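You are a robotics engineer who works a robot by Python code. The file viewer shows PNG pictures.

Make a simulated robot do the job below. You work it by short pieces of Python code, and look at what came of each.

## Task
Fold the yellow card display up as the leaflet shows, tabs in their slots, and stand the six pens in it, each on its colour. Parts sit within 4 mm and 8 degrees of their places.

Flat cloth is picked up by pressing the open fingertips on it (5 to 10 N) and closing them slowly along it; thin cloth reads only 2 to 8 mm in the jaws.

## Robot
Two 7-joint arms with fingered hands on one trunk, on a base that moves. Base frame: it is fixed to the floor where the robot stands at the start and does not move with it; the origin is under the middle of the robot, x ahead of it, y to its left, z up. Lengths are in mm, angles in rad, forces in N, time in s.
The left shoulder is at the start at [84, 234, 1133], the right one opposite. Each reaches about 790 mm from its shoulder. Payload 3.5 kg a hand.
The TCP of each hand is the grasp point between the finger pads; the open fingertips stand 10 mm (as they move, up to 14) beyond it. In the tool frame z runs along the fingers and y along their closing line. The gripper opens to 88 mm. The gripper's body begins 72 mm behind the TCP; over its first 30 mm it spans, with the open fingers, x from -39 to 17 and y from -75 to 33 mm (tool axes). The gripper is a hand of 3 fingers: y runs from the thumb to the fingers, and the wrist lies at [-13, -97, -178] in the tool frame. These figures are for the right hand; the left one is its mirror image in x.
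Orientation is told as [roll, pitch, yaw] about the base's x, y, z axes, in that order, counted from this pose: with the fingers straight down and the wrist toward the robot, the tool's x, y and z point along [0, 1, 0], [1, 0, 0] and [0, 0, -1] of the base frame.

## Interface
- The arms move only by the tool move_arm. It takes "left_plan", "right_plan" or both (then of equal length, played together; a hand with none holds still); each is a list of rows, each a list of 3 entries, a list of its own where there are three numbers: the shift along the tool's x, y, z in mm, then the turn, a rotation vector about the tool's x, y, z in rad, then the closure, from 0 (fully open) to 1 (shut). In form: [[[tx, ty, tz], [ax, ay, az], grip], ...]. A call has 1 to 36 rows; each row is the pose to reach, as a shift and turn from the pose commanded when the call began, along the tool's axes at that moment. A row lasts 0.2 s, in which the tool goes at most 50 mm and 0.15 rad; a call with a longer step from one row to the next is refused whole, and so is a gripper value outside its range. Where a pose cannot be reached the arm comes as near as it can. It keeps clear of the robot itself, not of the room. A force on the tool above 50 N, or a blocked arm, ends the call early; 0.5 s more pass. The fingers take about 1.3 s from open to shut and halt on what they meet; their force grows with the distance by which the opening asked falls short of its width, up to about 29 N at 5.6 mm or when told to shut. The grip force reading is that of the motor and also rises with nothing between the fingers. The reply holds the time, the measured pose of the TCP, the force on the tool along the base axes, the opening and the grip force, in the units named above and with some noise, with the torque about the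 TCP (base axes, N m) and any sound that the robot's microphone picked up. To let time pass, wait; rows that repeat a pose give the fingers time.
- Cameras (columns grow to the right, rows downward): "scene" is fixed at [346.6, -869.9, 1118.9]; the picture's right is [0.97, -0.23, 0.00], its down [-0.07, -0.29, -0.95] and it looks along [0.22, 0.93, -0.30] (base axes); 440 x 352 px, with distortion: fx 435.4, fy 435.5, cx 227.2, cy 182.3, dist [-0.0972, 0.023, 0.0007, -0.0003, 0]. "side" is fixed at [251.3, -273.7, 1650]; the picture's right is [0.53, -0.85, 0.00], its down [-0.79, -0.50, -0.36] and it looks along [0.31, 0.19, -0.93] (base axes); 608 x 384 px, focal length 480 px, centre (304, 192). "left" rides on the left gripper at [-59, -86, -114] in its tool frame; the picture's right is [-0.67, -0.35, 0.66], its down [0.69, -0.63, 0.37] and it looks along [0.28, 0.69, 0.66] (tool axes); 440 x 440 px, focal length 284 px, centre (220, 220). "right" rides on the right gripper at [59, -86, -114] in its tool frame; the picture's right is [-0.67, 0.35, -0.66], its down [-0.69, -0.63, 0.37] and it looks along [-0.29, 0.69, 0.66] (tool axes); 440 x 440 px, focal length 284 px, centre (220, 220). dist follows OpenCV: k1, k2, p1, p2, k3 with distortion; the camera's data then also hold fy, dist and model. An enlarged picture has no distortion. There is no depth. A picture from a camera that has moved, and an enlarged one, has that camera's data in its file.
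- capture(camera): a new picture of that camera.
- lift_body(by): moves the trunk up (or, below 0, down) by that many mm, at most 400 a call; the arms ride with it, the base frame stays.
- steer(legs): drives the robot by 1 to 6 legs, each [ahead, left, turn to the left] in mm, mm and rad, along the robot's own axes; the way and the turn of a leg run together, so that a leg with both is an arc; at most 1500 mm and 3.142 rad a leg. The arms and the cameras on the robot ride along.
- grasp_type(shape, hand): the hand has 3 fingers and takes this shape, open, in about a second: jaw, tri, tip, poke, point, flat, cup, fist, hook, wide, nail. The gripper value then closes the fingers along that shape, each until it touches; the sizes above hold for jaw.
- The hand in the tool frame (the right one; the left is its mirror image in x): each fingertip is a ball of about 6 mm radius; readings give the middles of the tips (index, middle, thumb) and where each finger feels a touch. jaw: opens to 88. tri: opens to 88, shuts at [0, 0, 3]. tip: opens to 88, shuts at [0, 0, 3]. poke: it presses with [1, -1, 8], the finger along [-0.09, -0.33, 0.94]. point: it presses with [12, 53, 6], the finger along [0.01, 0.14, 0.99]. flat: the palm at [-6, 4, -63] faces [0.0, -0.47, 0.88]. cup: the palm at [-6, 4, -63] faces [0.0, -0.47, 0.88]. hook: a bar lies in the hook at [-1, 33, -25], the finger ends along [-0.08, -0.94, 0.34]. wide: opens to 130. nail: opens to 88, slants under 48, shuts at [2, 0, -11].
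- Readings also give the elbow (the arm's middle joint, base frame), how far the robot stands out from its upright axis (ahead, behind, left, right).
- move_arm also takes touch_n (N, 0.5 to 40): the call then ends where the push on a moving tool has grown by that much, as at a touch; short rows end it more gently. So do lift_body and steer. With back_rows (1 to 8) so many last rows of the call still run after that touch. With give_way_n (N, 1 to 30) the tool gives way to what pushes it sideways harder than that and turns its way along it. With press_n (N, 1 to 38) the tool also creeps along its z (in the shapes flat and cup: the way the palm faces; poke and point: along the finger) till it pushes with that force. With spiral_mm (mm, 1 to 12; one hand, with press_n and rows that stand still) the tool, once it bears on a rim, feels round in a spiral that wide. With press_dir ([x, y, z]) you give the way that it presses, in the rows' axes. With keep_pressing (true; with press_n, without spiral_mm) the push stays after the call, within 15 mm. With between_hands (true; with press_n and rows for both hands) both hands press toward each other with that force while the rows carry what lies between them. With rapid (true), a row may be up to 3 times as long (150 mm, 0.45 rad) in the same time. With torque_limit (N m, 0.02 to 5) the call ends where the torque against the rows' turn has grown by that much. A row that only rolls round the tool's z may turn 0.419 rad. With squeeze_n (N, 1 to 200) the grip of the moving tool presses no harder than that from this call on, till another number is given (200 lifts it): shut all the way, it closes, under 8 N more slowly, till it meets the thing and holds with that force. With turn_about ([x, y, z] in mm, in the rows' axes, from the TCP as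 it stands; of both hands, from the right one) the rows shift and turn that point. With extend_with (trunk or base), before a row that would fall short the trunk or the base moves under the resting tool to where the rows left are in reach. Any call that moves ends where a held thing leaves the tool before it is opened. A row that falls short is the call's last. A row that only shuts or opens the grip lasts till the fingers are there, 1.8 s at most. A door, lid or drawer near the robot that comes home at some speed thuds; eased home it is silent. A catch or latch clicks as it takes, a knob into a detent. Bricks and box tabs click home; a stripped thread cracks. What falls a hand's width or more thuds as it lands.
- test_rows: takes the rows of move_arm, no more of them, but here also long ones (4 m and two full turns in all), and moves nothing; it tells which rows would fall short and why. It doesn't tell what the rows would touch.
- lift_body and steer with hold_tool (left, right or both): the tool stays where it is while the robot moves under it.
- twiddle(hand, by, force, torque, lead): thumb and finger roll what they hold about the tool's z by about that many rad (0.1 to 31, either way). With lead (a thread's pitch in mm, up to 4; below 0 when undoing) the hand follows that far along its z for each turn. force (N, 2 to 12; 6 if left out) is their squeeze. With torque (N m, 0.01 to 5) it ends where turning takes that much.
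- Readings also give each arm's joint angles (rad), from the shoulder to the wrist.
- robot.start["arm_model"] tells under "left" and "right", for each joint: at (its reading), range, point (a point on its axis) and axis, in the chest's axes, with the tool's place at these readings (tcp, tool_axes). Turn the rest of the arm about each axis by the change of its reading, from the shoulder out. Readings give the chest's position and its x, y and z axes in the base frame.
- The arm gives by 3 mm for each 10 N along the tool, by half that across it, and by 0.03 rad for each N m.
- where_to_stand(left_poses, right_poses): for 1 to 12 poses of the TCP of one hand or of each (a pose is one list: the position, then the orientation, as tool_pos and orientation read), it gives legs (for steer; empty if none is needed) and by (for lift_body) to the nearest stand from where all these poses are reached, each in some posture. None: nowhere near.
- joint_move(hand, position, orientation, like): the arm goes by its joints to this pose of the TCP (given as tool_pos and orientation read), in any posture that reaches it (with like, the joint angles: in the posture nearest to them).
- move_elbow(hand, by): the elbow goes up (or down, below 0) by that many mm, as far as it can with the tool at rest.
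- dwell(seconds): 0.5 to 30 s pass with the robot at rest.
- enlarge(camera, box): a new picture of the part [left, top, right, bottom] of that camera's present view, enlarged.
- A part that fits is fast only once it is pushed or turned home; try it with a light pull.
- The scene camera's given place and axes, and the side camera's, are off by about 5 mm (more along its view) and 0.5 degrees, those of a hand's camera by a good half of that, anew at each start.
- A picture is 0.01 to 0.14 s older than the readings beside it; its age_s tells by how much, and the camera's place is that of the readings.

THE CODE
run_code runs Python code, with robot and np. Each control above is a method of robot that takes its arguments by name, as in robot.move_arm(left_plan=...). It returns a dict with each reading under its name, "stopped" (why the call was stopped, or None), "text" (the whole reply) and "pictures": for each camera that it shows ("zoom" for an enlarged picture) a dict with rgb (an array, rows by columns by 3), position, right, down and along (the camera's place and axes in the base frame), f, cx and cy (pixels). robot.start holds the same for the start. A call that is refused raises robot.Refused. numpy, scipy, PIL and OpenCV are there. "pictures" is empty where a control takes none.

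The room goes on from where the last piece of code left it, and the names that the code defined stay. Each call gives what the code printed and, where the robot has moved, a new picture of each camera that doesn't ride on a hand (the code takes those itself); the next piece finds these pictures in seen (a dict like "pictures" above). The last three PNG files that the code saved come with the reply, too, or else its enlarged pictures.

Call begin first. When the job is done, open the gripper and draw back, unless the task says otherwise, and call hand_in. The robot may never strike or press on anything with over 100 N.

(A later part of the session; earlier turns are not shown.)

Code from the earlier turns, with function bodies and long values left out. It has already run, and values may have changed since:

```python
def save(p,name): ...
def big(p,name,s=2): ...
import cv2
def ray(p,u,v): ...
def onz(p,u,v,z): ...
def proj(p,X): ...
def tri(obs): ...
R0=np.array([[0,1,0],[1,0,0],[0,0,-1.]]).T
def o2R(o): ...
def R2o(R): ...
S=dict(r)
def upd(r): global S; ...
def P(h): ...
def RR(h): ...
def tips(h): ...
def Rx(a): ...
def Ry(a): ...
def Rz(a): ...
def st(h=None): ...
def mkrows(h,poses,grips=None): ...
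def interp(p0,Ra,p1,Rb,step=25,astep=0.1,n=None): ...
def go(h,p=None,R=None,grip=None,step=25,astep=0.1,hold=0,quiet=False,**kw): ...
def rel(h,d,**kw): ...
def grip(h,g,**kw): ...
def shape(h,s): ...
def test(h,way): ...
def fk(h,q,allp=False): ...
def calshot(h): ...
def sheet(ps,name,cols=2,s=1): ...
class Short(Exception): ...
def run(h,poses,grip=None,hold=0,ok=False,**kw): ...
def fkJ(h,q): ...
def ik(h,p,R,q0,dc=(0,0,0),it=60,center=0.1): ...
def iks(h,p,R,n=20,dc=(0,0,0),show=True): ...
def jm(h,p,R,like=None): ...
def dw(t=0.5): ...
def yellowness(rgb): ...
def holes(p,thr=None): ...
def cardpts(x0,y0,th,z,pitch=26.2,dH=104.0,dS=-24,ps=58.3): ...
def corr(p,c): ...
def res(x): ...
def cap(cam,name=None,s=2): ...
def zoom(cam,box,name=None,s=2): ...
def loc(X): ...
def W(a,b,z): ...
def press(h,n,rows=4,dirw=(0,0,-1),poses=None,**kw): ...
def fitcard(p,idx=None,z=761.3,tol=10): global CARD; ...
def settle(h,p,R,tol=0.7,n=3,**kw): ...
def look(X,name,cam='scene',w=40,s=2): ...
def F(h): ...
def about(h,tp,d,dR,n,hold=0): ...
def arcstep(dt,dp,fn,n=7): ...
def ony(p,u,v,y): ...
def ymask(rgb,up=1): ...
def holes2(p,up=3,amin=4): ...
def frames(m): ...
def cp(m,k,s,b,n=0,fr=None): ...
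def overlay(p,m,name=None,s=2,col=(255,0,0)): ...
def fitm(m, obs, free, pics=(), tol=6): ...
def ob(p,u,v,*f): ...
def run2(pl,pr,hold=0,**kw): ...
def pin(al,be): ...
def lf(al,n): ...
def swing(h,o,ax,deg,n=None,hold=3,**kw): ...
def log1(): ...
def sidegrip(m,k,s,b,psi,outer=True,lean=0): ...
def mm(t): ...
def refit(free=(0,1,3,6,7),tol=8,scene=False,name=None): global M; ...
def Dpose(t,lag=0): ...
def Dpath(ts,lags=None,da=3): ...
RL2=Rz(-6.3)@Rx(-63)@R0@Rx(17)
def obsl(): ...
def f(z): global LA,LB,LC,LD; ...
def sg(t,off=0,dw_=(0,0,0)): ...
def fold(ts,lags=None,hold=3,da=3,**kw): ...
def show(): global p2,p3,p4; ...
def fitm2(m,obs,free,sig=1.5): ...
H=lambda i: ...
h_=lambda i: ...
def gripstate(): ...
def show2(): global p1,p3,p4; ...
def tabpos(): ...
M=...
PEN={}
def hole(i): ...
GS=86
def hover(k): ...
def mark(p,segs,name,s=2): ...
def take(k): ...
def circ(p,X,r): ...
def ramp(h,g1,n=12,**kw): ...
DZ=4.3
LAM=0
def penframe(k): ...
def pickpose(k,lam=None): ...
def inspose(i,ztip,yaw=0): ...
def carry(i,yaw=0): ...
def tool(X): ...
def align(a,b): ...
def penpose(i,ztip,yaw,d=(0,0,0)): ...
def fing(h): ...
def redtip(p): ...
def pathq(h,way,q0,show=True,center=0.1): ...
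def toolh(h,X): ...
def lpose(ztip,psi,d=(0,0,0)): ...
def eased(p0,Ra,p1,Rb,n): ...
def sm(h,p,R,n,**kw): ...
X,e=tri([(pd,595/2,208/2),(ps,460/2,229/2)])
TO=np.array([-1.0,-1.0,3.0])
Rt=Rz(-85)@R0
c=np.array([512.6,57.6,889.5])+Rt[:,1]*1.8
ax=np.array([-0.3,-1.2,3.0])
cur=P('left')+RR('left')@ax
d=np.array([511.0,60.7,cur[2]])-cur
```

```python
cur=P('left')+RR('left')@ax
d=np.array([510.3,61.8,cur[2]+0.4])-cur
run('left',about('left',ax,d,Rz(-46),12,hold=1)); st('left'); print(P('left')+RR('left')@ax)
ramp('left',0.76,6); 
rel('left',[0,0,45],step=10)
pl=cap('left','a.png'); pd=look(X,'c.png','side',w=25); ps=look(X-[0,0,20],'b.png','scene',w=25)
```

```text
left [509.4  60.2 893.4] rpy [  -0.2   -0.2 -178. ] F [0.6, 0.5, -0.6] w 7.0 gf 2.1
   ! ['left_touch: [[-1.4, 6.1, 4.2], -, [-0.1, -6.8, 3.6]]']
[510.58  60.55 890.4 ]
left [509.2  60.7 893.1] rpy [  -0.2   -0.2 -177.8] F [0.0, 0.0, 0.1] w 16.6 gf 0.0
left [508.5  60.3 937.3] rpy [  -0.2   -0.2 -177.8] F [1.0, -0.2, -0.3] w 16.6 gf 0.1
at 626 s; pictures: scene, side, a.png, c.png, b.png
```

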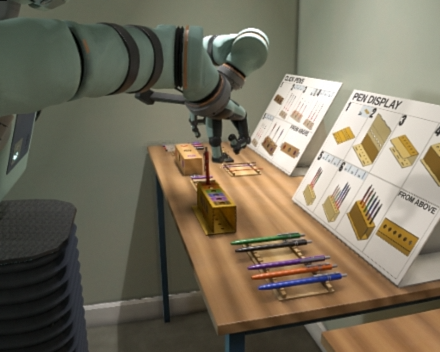

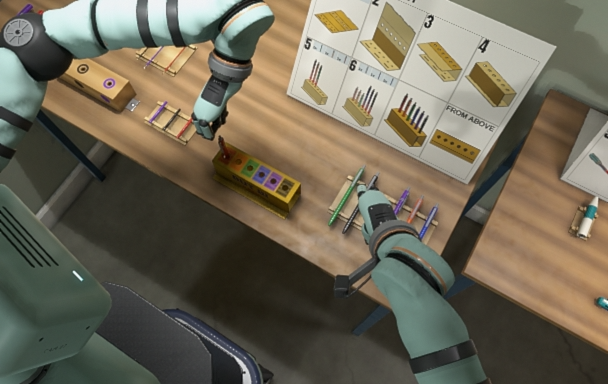

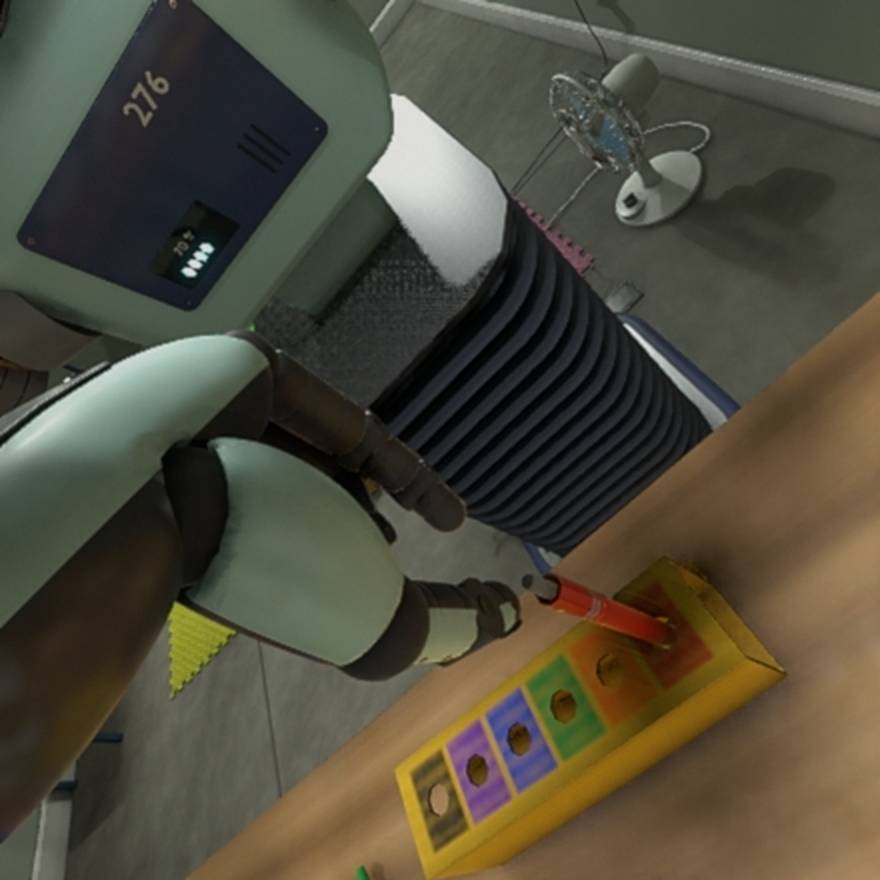

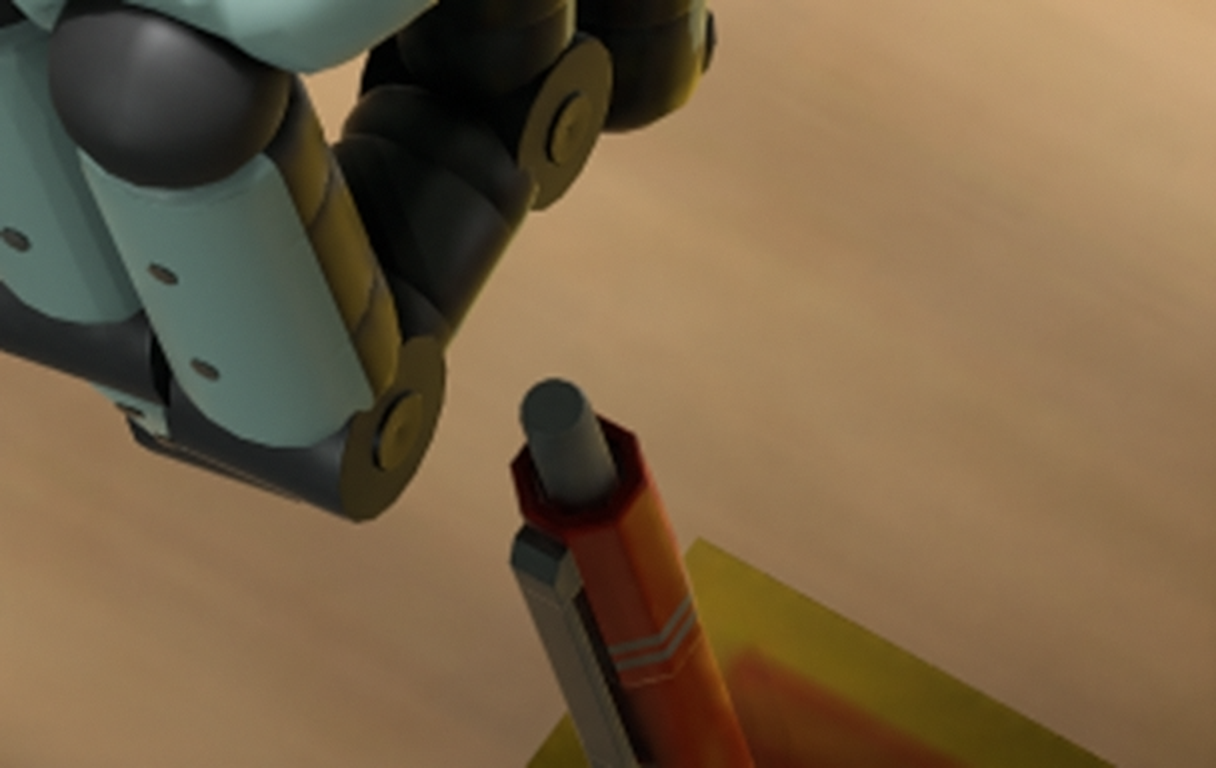

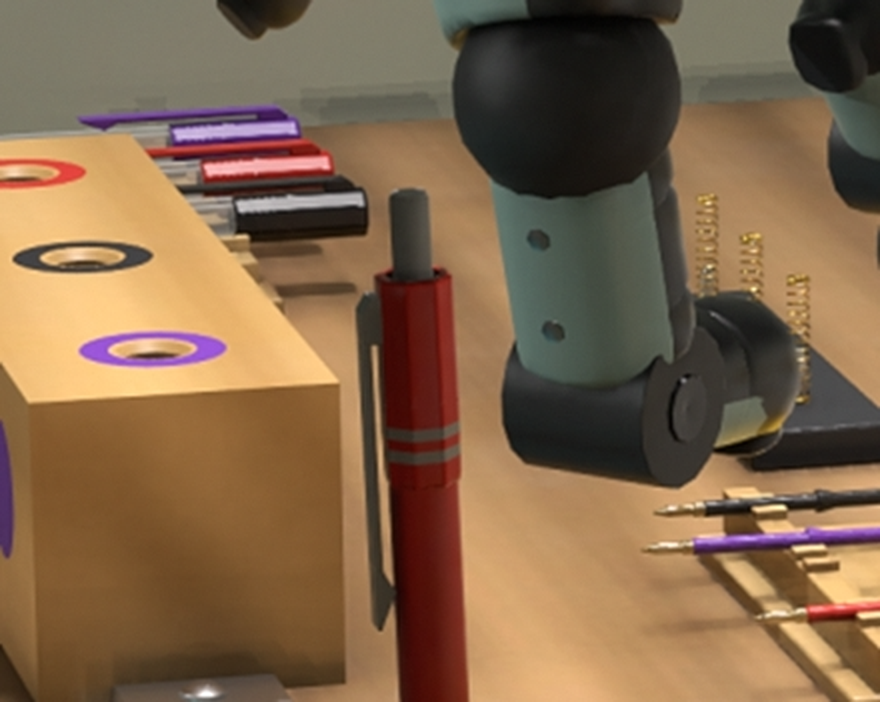

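```python
def clipang(pd,c,k):
    Xc=onz(pd,c[0]/2,c[1]/2,896); Xk=onz(pd,k[0]/2,k[1]/2,893.3); return Xc.round(1),round(np.degrees(np.arctan2(*(Xk-Xc)[[1,0]]))%360,1),round(np.linalg.norm((Xk-Xc)[:2]),1)
print(clipang(pd,(580,472),(541,548)))
print(tri([(pd,553/2,410/2),(ps,409/2,192/2)]))
print(np.degrees(R2o(RL2)), RL2.round(2))
way=[([510,120,965],Rz(-150)@R0),([480,175,950],Rz(-80)@Ry(-20)@R0),([437,175,900],RL2)]
pathq('left',way,S['left_joint angles'],center=0.05)
```

```text
(array([509.1,  59.3, 896. ]), np.float64(180.5), np.float64(5.6))
(array([508.82,  59.3 , 906.34]), [0.2, 0.2])
[-64.02   7.63 -21.54] [[ 0.05  0.92 -0.38]
 [ 0.45 -0.36 -0.81]
 [-0.89 -0.13 -0.43]]
   [510 120 965] [ 2.04  0.95 -1.48  1.36 -1.36  2.12  0.68] err 0.0 margin 0.75 elbow [ 387.  350. 1131.]
   [480 175 950] [ 1.54  1.63 -1.14  2.03 -0.84  0.91  1.92] err 0.0 margin 0.49 elbow [ 242.  506. 1095.]
   [437 175 900] [ 1.64  1.75 -1.67  2.17 -0.23  0.56  2.69] err 0.0 margin 0.31 elbow [ 209.  516. 1103.]
at 626 s; pictures: none, as the robot has not moved
```

```python
go('left',[510,120,965],Rz(-150)@R0,step=20,quiet=True)
go('left',[490,190,960],Rz(-90)@Ry(-15)@R0,step=20)
print(GS,DZ,LAM,list(PEN.keys()))
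def pickpose2(k,lam,gs,dz,al=0):
    t,u=penframe(k); R=Rz(np.degrees(np.arctan2(u[1],u[0])))@Ry(-np.degrees(np.arcsin(u[2])))@Rx(lam)@Ry(al)@Rz(90)@R0
    return t+u*gs-R@np.array([0,-0.5,dz]),R
def inspose2(i,ztip,phi,gs,dz,al=0):
    R=Rz(M[3]+phi)@Ry(-90+al)@Rz(90)@R0; a,b=hole(i); c=(a+b)/2; c[2]=ztip+gs
    return c-R@np.array([0,-0.5,dz]),R
print(pickpose2('orange',12,78,4.0)[1].round(2))
qr=np.array(S['right_joint angles'])
def trace(h,way,q0,center=0.05,ps_=None):
    p0,Ra=(P(h),RR(h)) if ps_ is None else ps_; q=np.array(q0)
    for p,R in way:
        tot=np.zeros(7); m6=9; mm_=9
        for pp,RRr in interp(p0,Ra,p,R,15,0.06):
            q1,e,m,ps=ik(h,pp,RRr,q,it=25,center=center); tot+=np.abs(q1-q); q=q1; m6=min(m6,abs(q[5])); mm_=min(mm_,m)
        p0,Ra=np.array(p,float),R
        print('  ',np.array(p).round(),q.round(2),'err %.1f margin %.2f min|j6| %.2f travel %.2f'%(e,mm_,m6,tot.max()),'elbow',ps[3].round())
    return q
for al in (0,20):
    print('al',al)
    pp,Rp=pickpose2('orange',12,78,4.0,al); pi,Rin=inspose2(2,835,12,78,4,al); pj,_=inspose2(2,761,12,78,4,al)
    trace('right',[(pp+[0,0,60],Rp),(pp,Rp),(pp+[0,0,80],Rp),([560,-150,915],Rin),(pi,Rin),(pj,Rin)],qr)
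```

```text
left [490.4 188.  961.1] rpy [ -0.3 -15.1 -90.1] F [0.0, -0.3, -0.7] w 16.6 gf 0.1
86 4.3 0 ['green', 'black', 'red', 'purple', 'orange', 'blue']
[[-1.   -0.03 -0.01]
 [-0.03  0.98  0.21]
 [ 0.01  0.21 -0.98]]
al 0
   [ 592. -295.  840.] [ 1.11  0.96 -0.32  1.1   2.57 -2.08 -0.62] err 0.0 margin 0.29 min|j6| 0.85 travel 1.26 elbow [ 327. -431.  938.]
   [ 592. -295.  780.] [ 1.02  0.85 -0.22  1.04  2.43 -2.08 -0.72] err 0.0 margin 0.33 min|j6| 2.08 travel 0.14 elbow [ 324. -414.  903.]
   [ 592. -295.  860.] [ 1.12  0.95 -0.26  1.11  2.58 -2.16 -0.54] err 0.0 margin 0.28 min|j6| 2.10 travel 0.19 elbow [ 331. -428.  941.]
   [ 560 -150  915] [ 0.46  0.43  0.1   2.16  1.59 -1.04 -1.85] err 0.0 margin 0.33 min|j6| 1.04 travel 1.31 elbow [ 190. -352.  758.]
   [508.  36. 913.] [ 0.58  0.23 -0.48  2.25  0.67 -0.9  -1.33] err 0.0 margin 0.24 min|j6| 0.90 travel 0.92 elbow [ 216. -274.  746.]
   [508.  36. 839.] [ 0.5   0.35 -0.61  2.12  0.52 -0.55 -1.39] err 0.0 margin 0.28 min|j6| 0.55 travel 0.35 elbow [ 193. -311.  745.]
al 20
   [ 593. -295.  840.] [ 1.43  0.75 -0.36  0.46  2.84 -2.78 -0.2 ] err 11.5 margin 0.02 min|j6| 0.87 travel 1.93 elbow [ 391. -355.  980.]
   [ 593. -295.  780.] [ 1.45  0.59  0.39  0.22  2.01 -2.8  -0.44] err 2.9 margin 0.04 min|j6| 2.69 travel 0.83 elbow [ 401. -330.  982.]
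   [ 593. -295.  860.] [ 2.95  1.04  1.28  0.05  2.66 -1.24 -2.98] err 1104.5 margin 0.02 min|j6| 1.24 travel 2.63 elbow [ 222. -346. 1315.]
   [ 560 -150  915] [ 2.95  2.55  2.55  0.05  1.68 -0.97 -2.98] err 1131.6 margin 0.02 min|j6| 0.91 travel 4.01 elbow [  59. -502.  944.]
   [508.  36. 914.] [ 2.95  2.55  2.55  0.05  1.7  -0.96 -2.98] err 1229.7 margin 0.02 min|j6| 0.95 travel 0.17 elbow [  59. -502.  944.]
   [508.  36. 840.] [ 2.95  2.55  2.55  0.05  1.69 -0.96 -2.98] err 1224.2 margin 0.02 min|j6| 0.94 travel 0.07 elbow [  59. -502.  944.]
at 631 s; pictures: scene, side
```

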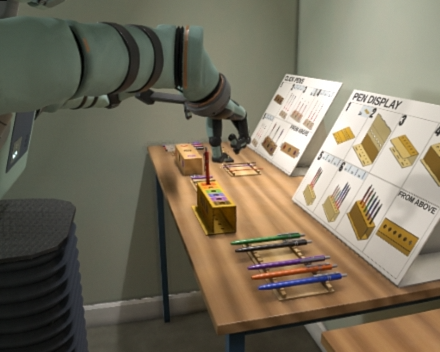

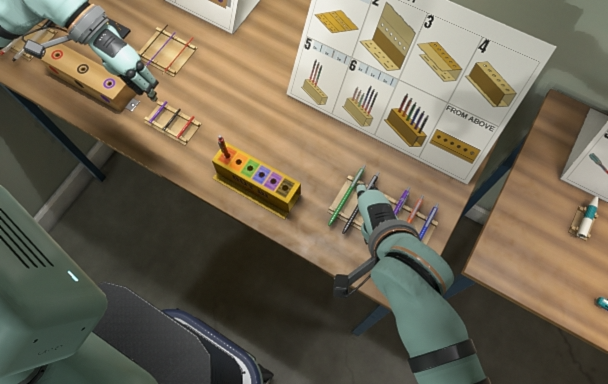

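```python
shape('right','jaw'); grip('right',0.83,squeeze_n=2.5)
pp,Rp=pickpose2('orange',12,78,4.0)
go('right',pp+[-20,0,90],Rp,step=20,quiet=True)
go('right',pp-Rp[:,2]*25,Rp,step=12,quiet=True); settle('right',pp-Rp[:,2]*25,Rp,step=5); fing('right'); print(S['right_joint angles'])
segs=[list(PEN[k]) for k in ('purple','orange','blue')]
pr=cap('right'); mark(pr,segs,'a.png')
pd=look(pp,'c.png','side',w=50); mark(pd,segs,'c.png')
ps=look(pp,'b.png','scene',w=60); mark(ps,segs,'b.png')
```

```text
right [ 499.1 -230.7  951. ] rpy [-0.4 -9.9 40.3] F [0.06, 0.01, -0.07] w 15.4 gf 0.0
right [ 592.  -300.1  804.7] rpy [  0.3 -12.2  91.6] F [0.1, -0.15, 0.24] w 15.1 gf 0.1
right w 15.1 gf 0.1 [[5.1, 14.4, 3.4], [-9.2, 12.7, 2.9], [-0.6, -14.7, 4.5]] [[5.5, 3.9, 4.3], [-8.8, 3.9, 5.3], [0.0, -5.3, 4.3]]
[1.14, 1.091, -0.644, 1.11, 2.679, -1.806, -0.883]
at 640 s; pictures: scene, side, a.png, c.png, b.png
```

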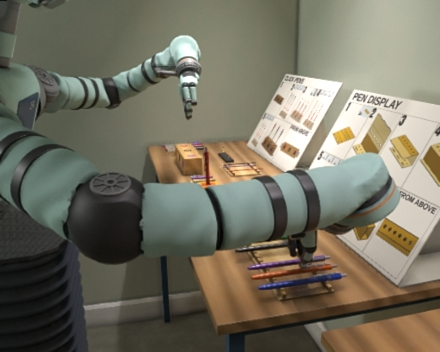

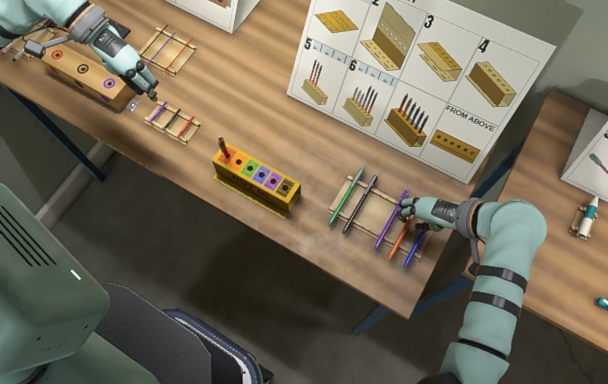

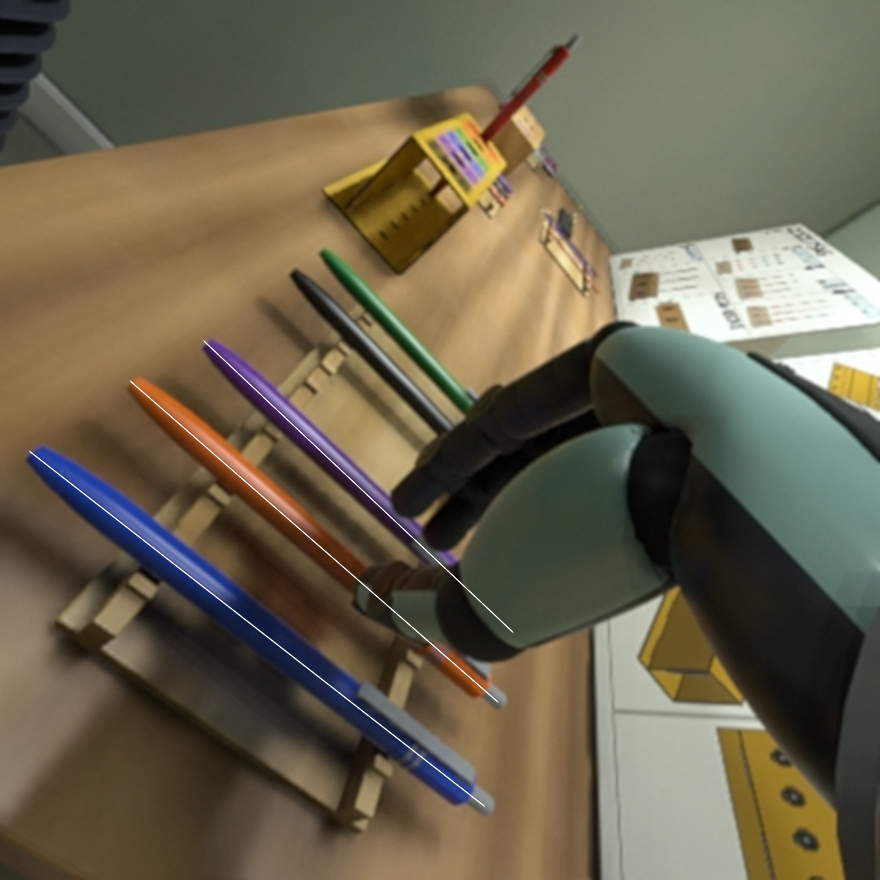

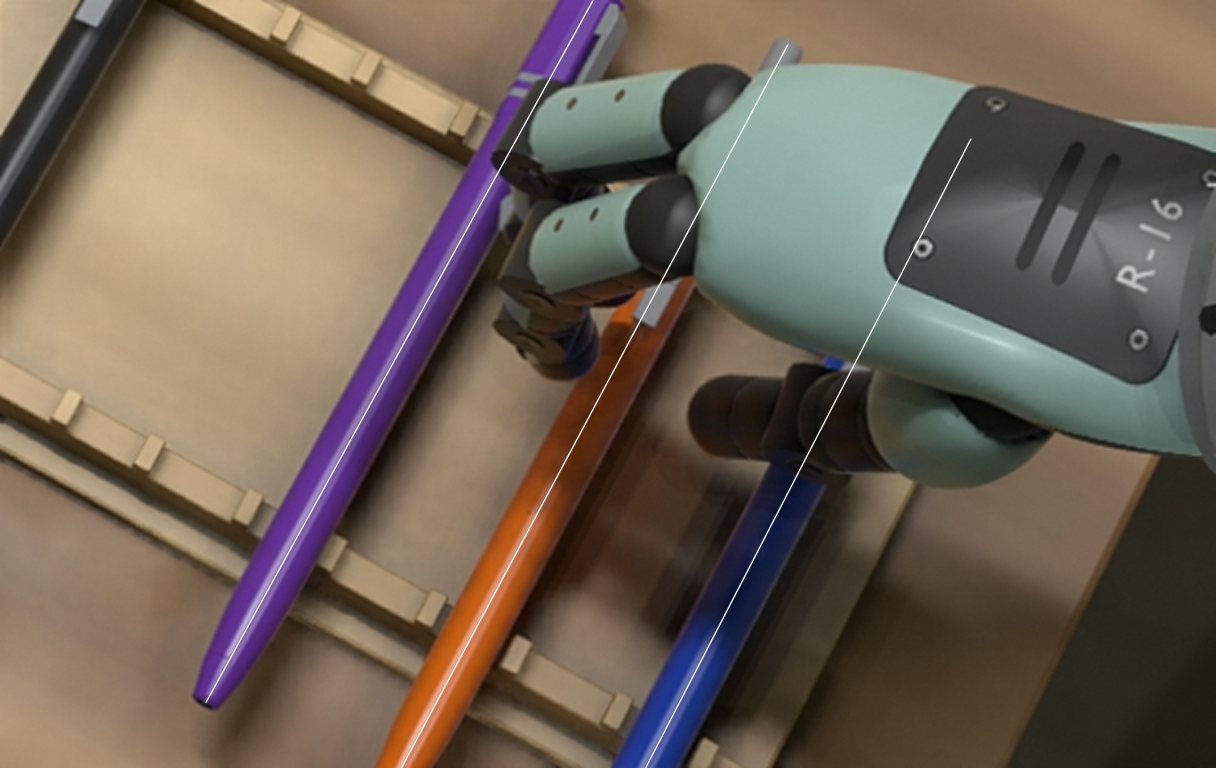

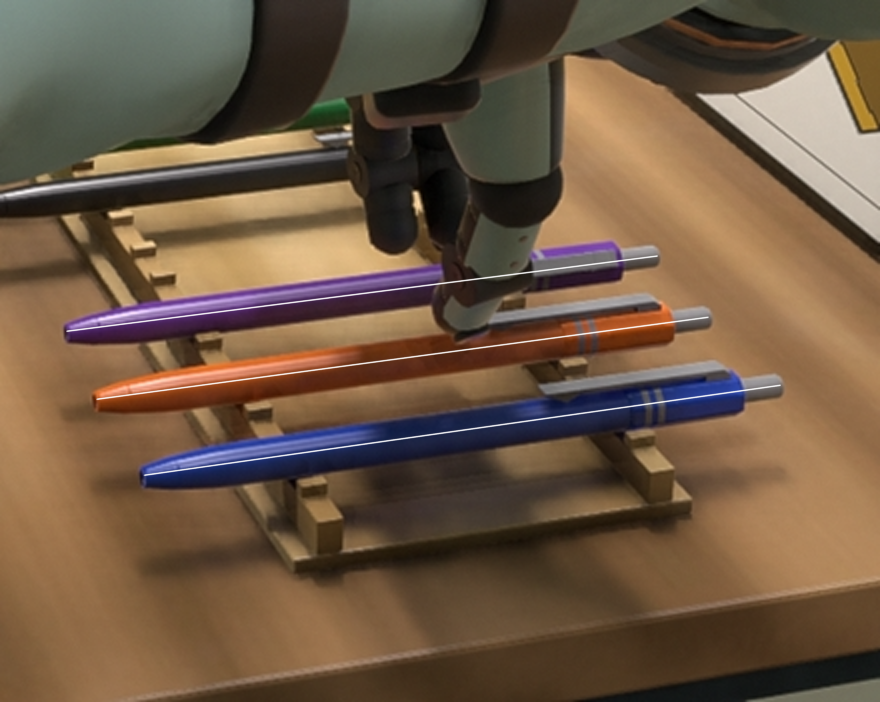

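```python
def fing(h):
    t=[l for l in S['last']['text'].split('\n') if l.startswith(h+'_touch')]
    print(h,'w',S[h+'_grip_width'],'gf',S[h+'_grasp_force'],S[h+'_fingertips'],t[0][len(h)+1:] if t else 'no touch')
ramp('right',0.865,3); fing('right')
tg=pp+np.array([0,0,7.])
go('right',tg+[0,0,8],Rp,step=4,quiet=True); settle('right',tg,Rp,step=2); fing('right')
print(tips('right'), pp+Rp@np.array([0,-0.5,4]))
pr=look(pp,'a.png','right',w=90)
pd=look(pp,'c.png','side',w=30)
ps=look(pp,'b.png','scene',w=30)
```

```text
right [ 592.  -300.   804.7] rpy [  0.3 -12.2  91.6] F [-0.16, -0.08, 0.11] w 12.3 gf 0.0
right w 12.3 gf 0.0 [[5.1, 11.9, 2.9], [-8.9, 11.9, 3.1], [0.6, -11.4, 3.5]] no touch
right [ 591.4 -294.9  787.7] rpy [  0.5 -12.2  91.6] F [0.11, 0.01, -0.26] w 12.3 gf 0.1
right w 12.3 gf 0.1 [[5.1, 11.9, 2.9], [-8.9, 11.9, 3.1], [0.1, -13.4, 3.1]] no touch
[[ 585.93 -282.81  787.42]
 [ 599.92 -282.35  787.12]
 [ 591.63 -307.34  781.84]] [ 591.65 -294.53  776.48]
at 644 s; pictures: scene, side, a.png, c.png, b.png
```

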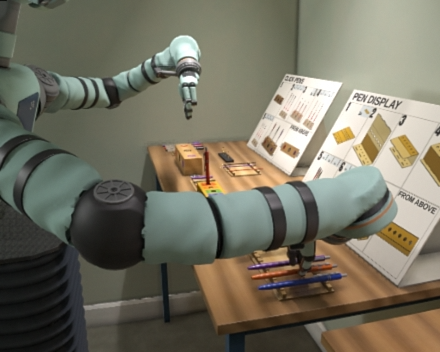

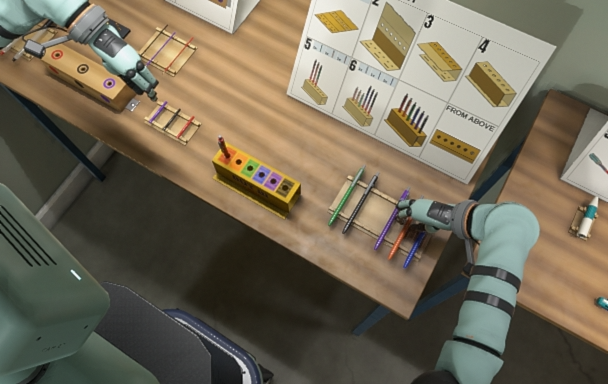

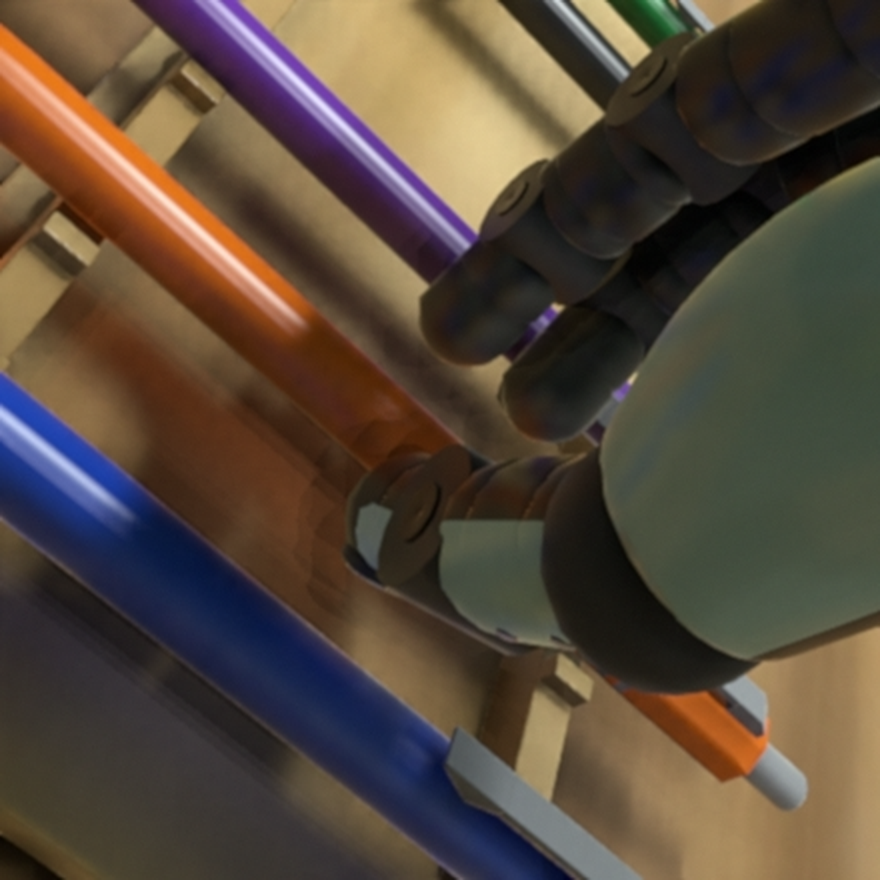

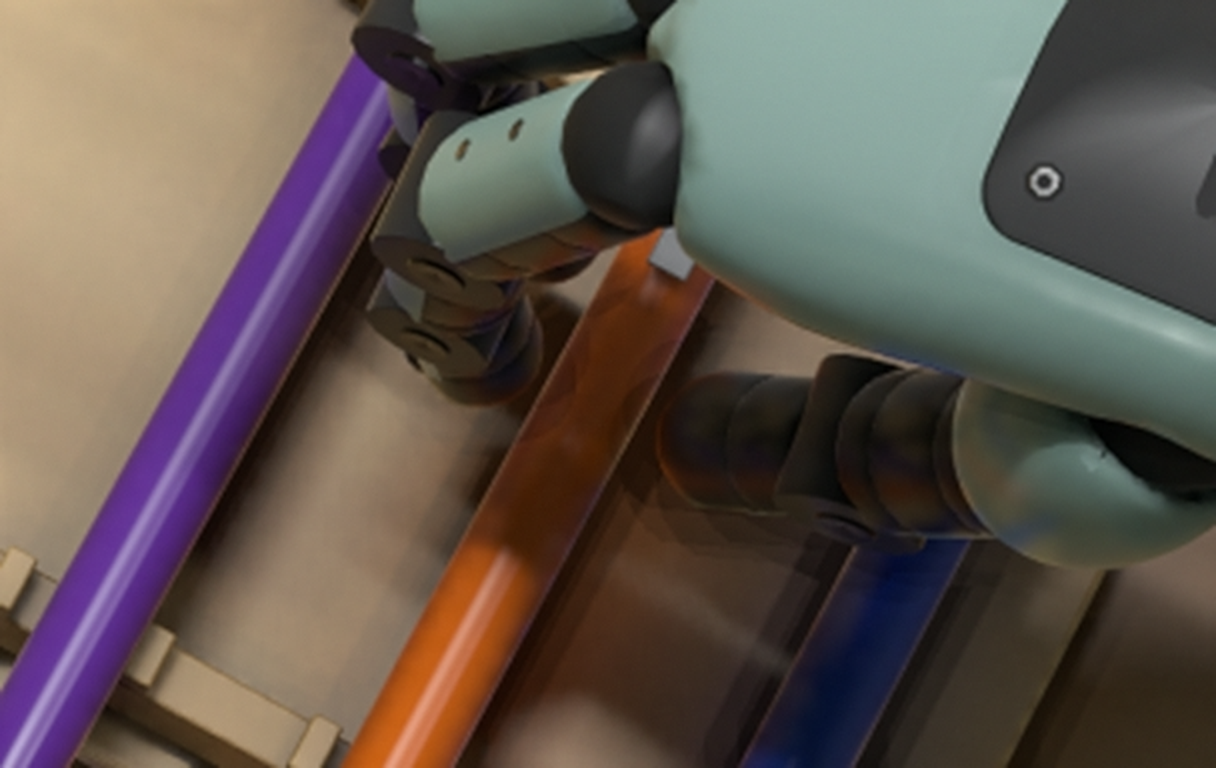

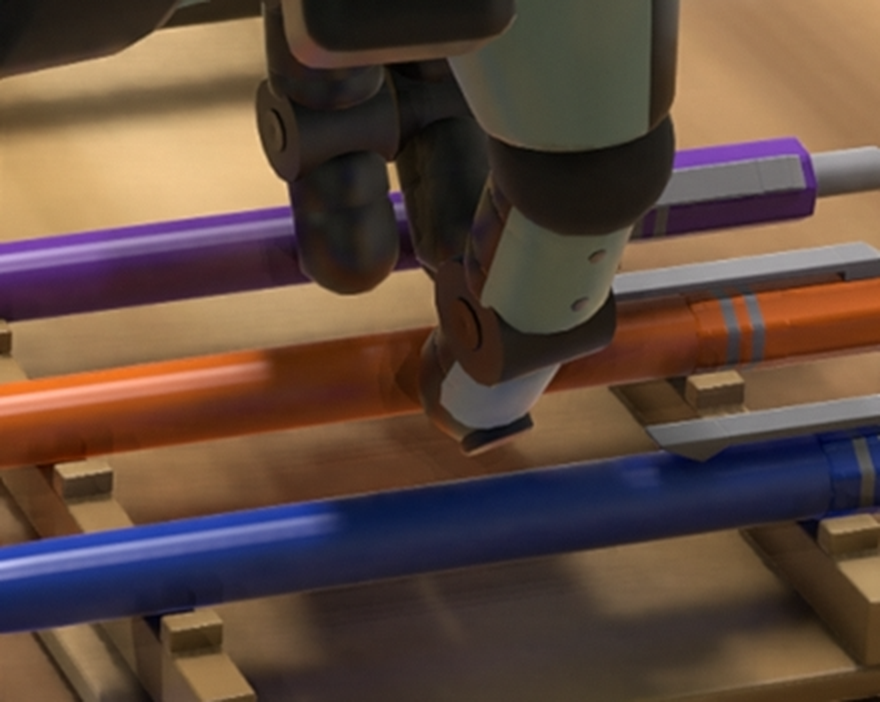

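```python
for nm,o in (('thumbDIP',[(pr,418,510),(pd,845,525),(ps,462,322)]),('indexDIP',[(pr,512,195),(pd,420,345),(ps,272,128)]),('indexball',[(pr,470,318),(pd,480,345),(ps,348,245)]),('indexPIP',[(pr,645,78),(pd,437,272)])):
    X,e=tri([(p,u/2,v/2) for p,u,v in o]); print(nm,X.round(1),e,toolh('right',X).round(1))
print(PEN['blue'],PEN['orange'])
```

```text
thumbDIP [ 584.7 -319.4  795.7] [0.5, 0.4, 0.3] [  7.5 -22.1 -12.9]
indexDIP [ 578.3 -278.3  799. ] [0.2, 0.0, 0.2] [12.7 19.  -7.4]
indexball [ 586.1 -283.   786.1] [0.1, 0.1, 0.1] [ 4.9 11.4  4.1]
indexPIP [ 576.9 -276.1  819.7] [0.4, 0.4] [ 14.2  25.5 -27.1]
(array([ 514.61, -329.05,  776.95]), array([ 661.21, -324.44,  776.15])) (array([ 513.69, -296.92,  776.9 ]), array([ 660.06, -292.44,  776.11]))
at 644 s; pictures: none, as the robot has not moved
```

```python
pp,Rp=pickpose2('orange',12,78,3.7)
go('right',pp,Rp,step=2,quiet=True); settle('right',pp,Rp,step=2,tol=0.45,n=4); fing('right')
t,u=penframe('orange'); print('pen in tool',toolh('right',t+u*78))
ramp('right',0.905,4); fing('right')
ramp('right',0.935,4); fing('right')
pr=look(pp,'a.png','right',w=90)
pd=look(pp,'c.png','side',w=30)
ps=look(pp,'b.png','scene',w=30)
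```

```text
right [ 591.4 -294.7  780.2] rpy [  0.1 -11.6  91.8] F [-0.37, 0.0, -0.01] w 12.3 gf 0.0
right w 12.3 gf 0.0 [[5.1, 11.9, 2.9], [-8.9, 11.9, 3.1], [0.1, -13.4, 3.1]] no touch
pen in tool [-0.27 -0.59  3.68]
right [ 591.4 -294.8  780.1] rpy [  0.1 -11.6  91.8] F [0.04, -0.09, 0.01] w 9.2 gf 0.0
right w 9.2 gf 0.0 [[5.2, 10.1, 3.7], [-9.0, 10.3, 2.8], [0.1, -12.7, 2.8]] no touch
right [ 591.4 -294.8  780.2] rpy [  0.1 -11.6  91.8] F [0.03, -0.4, 0.19] w 6.7 gf 0.1
   ! ['right_touch: [[5.0, 3.9, 3.9], [-8.9, 3.6, 3.5], [0.5, -4.9, 2.5]]']
right w 6.7 gf 0.1 [[4.6, 9.5, 3.9], [-9.1, 9.3, 3.7], [0.4, -10.8, 2.8]] touch: [[5.0, 3.9, 3.9], [-8.9, 3.6, 3.5], [0.5, -4.9, 2.5]]
at 650 s; pictures: scene, side, a.png, c.png, b.png
```

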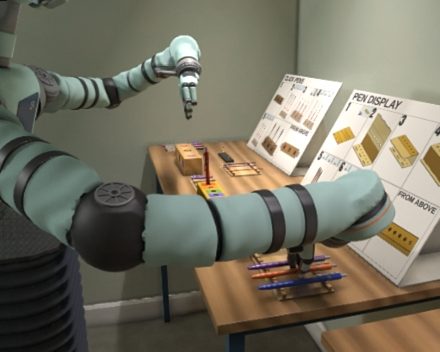

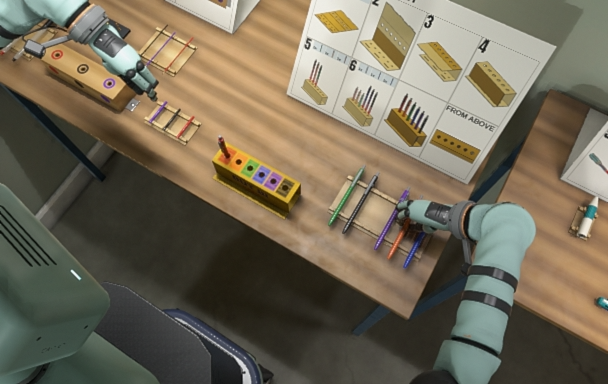

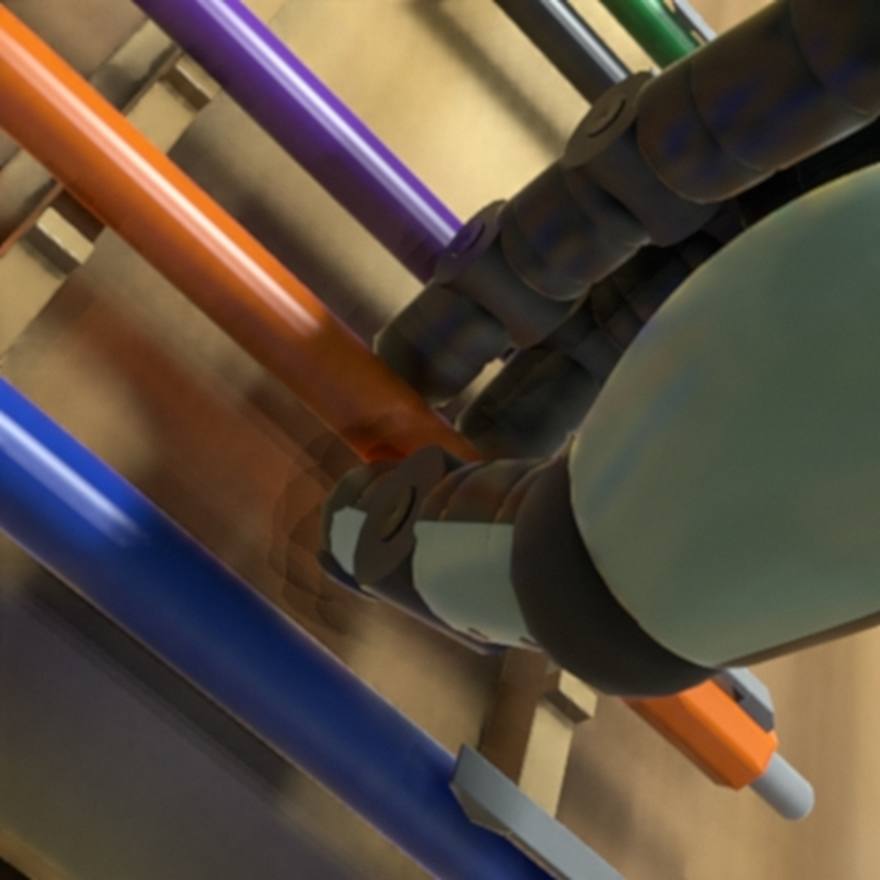

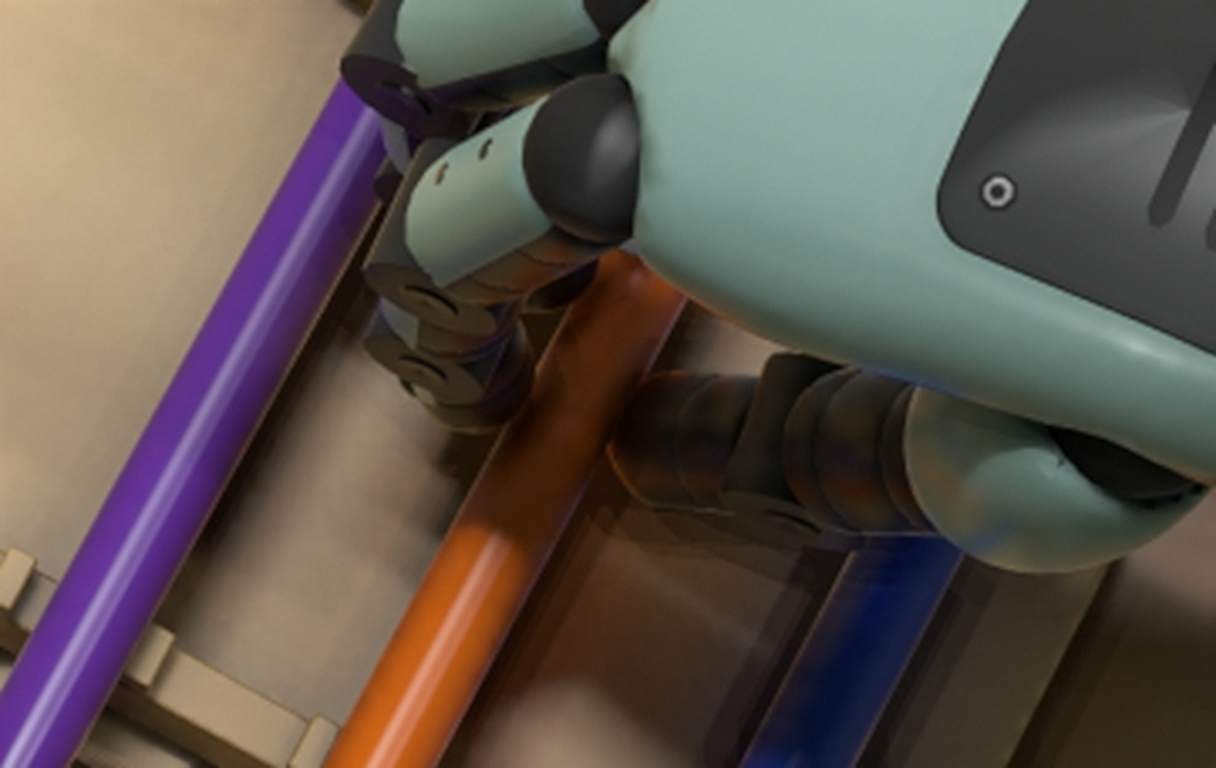

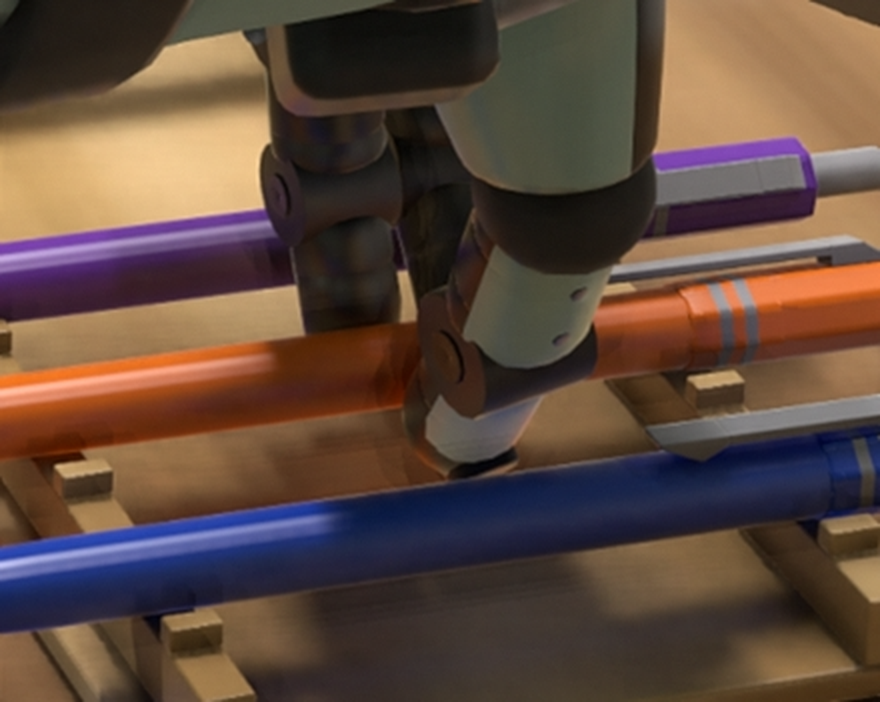

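```python
def touches(h):
    t=[l for l in S['last']['text'].split('\n') if l.startswith(h+'_touch')]
    return S[h+'_touch'] if t else None
def penline(p,col,box=None):
    im=np.asarray(p['rgb']).astype(float); r,g,b=im[...,0],im[...,1],im[...,2]
    m={'orange':(r>1.75*g)&(r>3.2*b)&(r>70),'green':(g>1.5*r)&(g>1.3*b)&(g>30),'blue':(b>1.8*r)&(b>1.4*g)&(b>30),'purple':(b>1.6*g)&(r>1.25*g)&(b>30),'black':(im.max(2)<60)}[col]
    if box is not None:
        mm_=np.zeros_like(m); mm_[box[1]:box[3],box[0]:box[2]]=1; m=m&mm_
    n,lab,stt,_=cv2.connectedComponentsWithStats(cv2.morphologyEx(m.astype(np.uint8),cv2.MORPH_CLOSE,np.ones((5,5),np.uint8)))
    m=lab==(1+np.argmax(stt[1:,4]))
    v,u=np.nonzero(m); c=np.array([u.mean(),v.mean()]); w_,V=np.linalg.eigh(np.cov(u,v)); d=V[:,1]*np.sign(V[0,1])
    s=(np.c_[u,v]-c)@d; k=s<s.min()+8
    return np.array([u[k].mean(),v[k].mean()]).round(2),round(float(np.degrees(np.arctan2(d[1],d[0]))),2),c.round(1)
BX=(20,130,175,260)
print(penline(cap('right'),'orange',BX))
ramp('right',0.955,4,squeeze_n=2.5); fing('right'); print(penline(cap('right'),'orange',BX))
sm('right',pp+[0,0,5],Rp,3,hold=1); fing('right'); print(penline(cap('right'),'orange',BX))
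for i in range(4):
    dw(2); fing('right'); print(penline(cap('right'),'orange',BX))
pr=cap('right','a.png')
ps=look(pp,'b.png','scene',w=45)
```

```text
(array([ 85.29, 167.72]), 43.75, array([125.6, 205.6]))
right [ 591.4 -294.7  780.2] rpy [  0.1 -11.6  91.8] F [-0.19, -0.42, 0.18] w 7.2 gf 2.4
   ! ['right_touch: [[4.9, 3.6, 2.1], [-8.9, 4.3, 2.7], [0.6, -4.6, 2.7]]']
right w 7.2 gf 2.4 [[4.9, 9.1, 3.5], [-9.0, 9.2, 2.9], [-0.1, -9.9, 2.1]] touch: [[4.9, 3.6, 2.1], [-8.9, 4.3, 2.7], [0.6, -4.6, 2.7]]
(array([ 86.61, 165.63]), 43.74, array([124.7, 202. ]))
right w 7.2 gf 2.8 [[4.9, 9.1, 3.5], [-9.0, 9.2, 2.9], [-0.1, -9.9, 2.1]] touch: [[5.1, 3.8, 3.4], [-8.4, 3.8, 3.3], [-0.7, -5.4, 2.8]]
(array([ 88.9 , 163.36]), 45.52, array([127.4, 202.2]))
right w 7.2 gf 2.4 [[4.9, 9.1, 3.5], [-9.0, 9.2, 2.9], [-0.1, -9.9, 2.1]] touch: [[4.7, 4.2, 2.6], [-8.6, 4.2, 4.5], [-0.2, -5.1, 3.1]]
(array([ 88.83, 163.47]), 45.55, array([127.8, 202.7]))
right w 7.2 gf 2.3 [[4.9, 9.1, 3.5], [-9.0, 9.2, 2.9], [-0.1, -9.9, 2.1]] touch: [[5.2, 3.3, 3.1], [-8.5, 5.0, 3.1], [-0.4, -4.3, 3.1]]
(array([ 88.76, 163.45]), 45.17, array([126.9, 201.5]))
right w 7.2 gf 3.0 [[4.9, 9.1, 3.5], [-9.0, 9.2, 2.9], [-0.1, -9.9, 2.1]] touch: [[4.7, 3.8, 2.8], [-8.9, 3.9, 3.7], [-0.3, -5.4, 3.5]]
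(array([ 88.88, 163.43]), 45.7, array([127.9, 202.8]))
right w 7.2 gf 2.3 [[4.9, 9.1, 3.5], [-9.0, 9.2, 2.9], [-0.1, -9.9, 2.1]] touch: [[5.4, 3.9, 3.2], [-8.0, 4.5, 3.9], [0.0, -4.5, 2.5]]
(array([ 88.9 , 163.36]), 45.67, array([127.8, 202.6]))
at 660 s; pictures: scene, side, a.png, b.png
```

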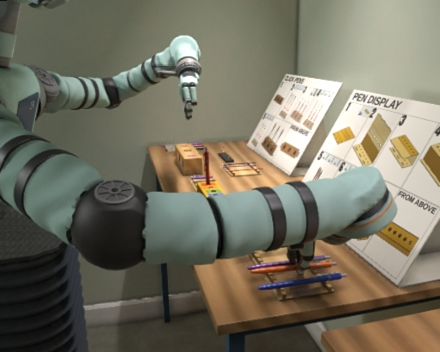

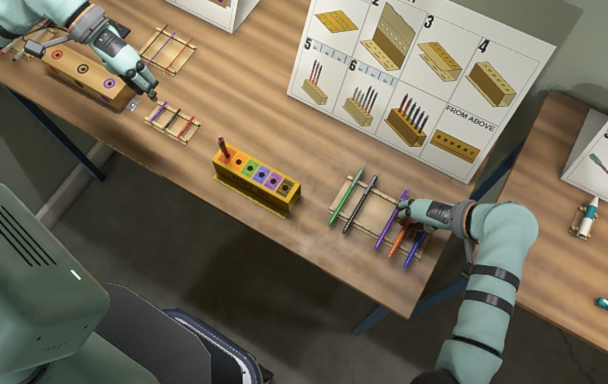

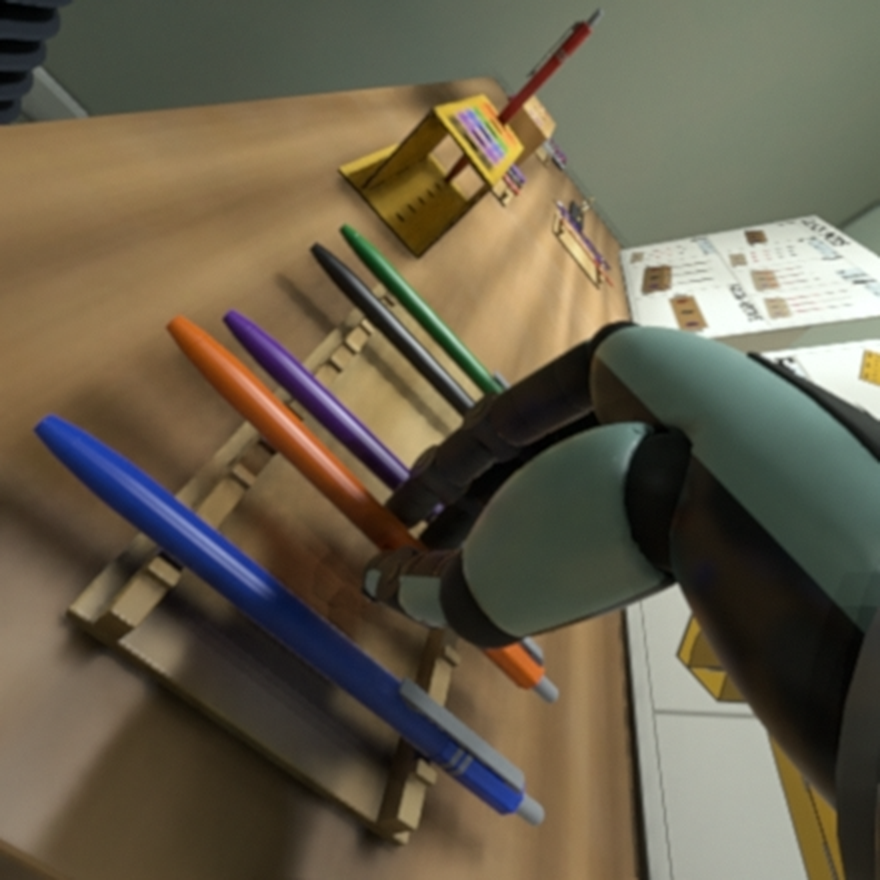

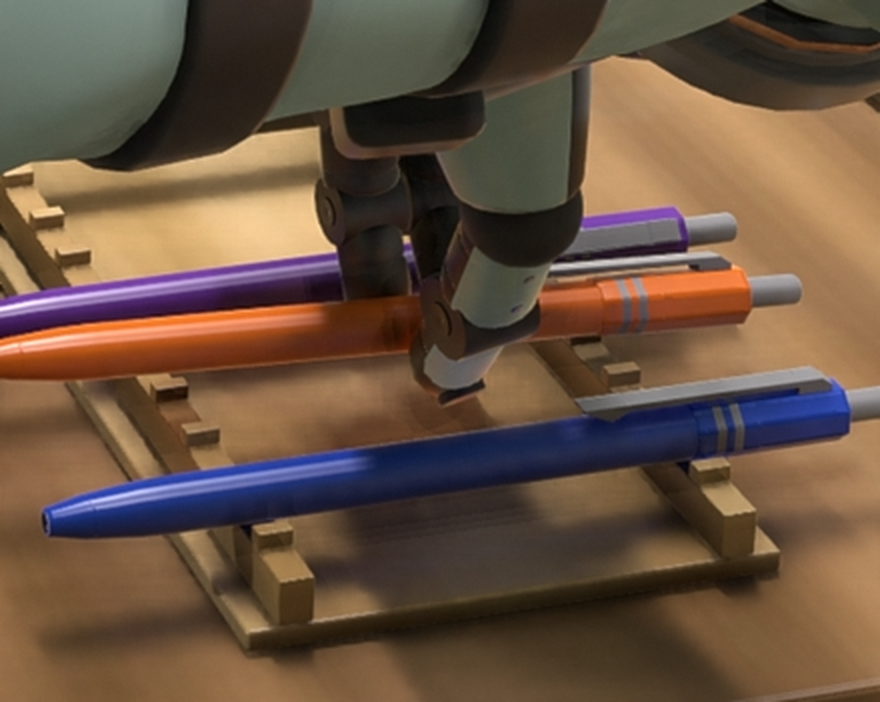

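```python
p0=pp+[0,0,6]
for k in range(3):
    poses=[]
    for i in range(3):
        poses+=[(p0+[4,0,3],Rz(2)@Rp),(p0+[0,0,5],Rp),(p0+[-4,0,2],Rz(-2)@Rp),(p0+[0,0,0],Rp)]
    run('right',poses,hold=1); fing('right'); print(penline(cap('right'),'orange',BX))
pr=cap('right','a.png')
ps=look(pp,'b.png','scene',w=45)
```

```text
right w 7.2 gf 2.3 [[4.9, 9.1, 3.5], [-9.0, 9.2, 2.9], [-0.1, -9.9, 2.1]] touch: [[5.1, 3.6, 2.8], [-9.4, 4.2, 3.6], [-0.1, -5.1, 2.8]]
(array([ 89.26, 162.97]), 45.4, array([126.1, 200.1]))
right w 7.5 gf 2.2 [[4.9, 9.1, 3.5], [-9.0, 9.2, 2.9], [-0.7, -9.1, 2.3]] touch: [[4.8, 3.3, 3.4], [-8.6, 4.1, 4.9], [-0.8, -5.0, 2.5]]
(array([ 88.46, 165.51]), 45.52, array([125. , 201.7]))
right w 8.2 gf 2.9 [[4.9, 9.1, 3.5], [-9.0, 9.2, 2.9], [0.1, -9.9, 1.3]] touch: [[4.4, 4.1, 3.4], [-9.8, 3.6, 3.8], [0.0, -4.7, 3.2]]
(array([ 91.2 , 161.69]), 46.94, array([128.4, 201.1]))
at 669 s; pictures: scene, side, a.png, b.png
```

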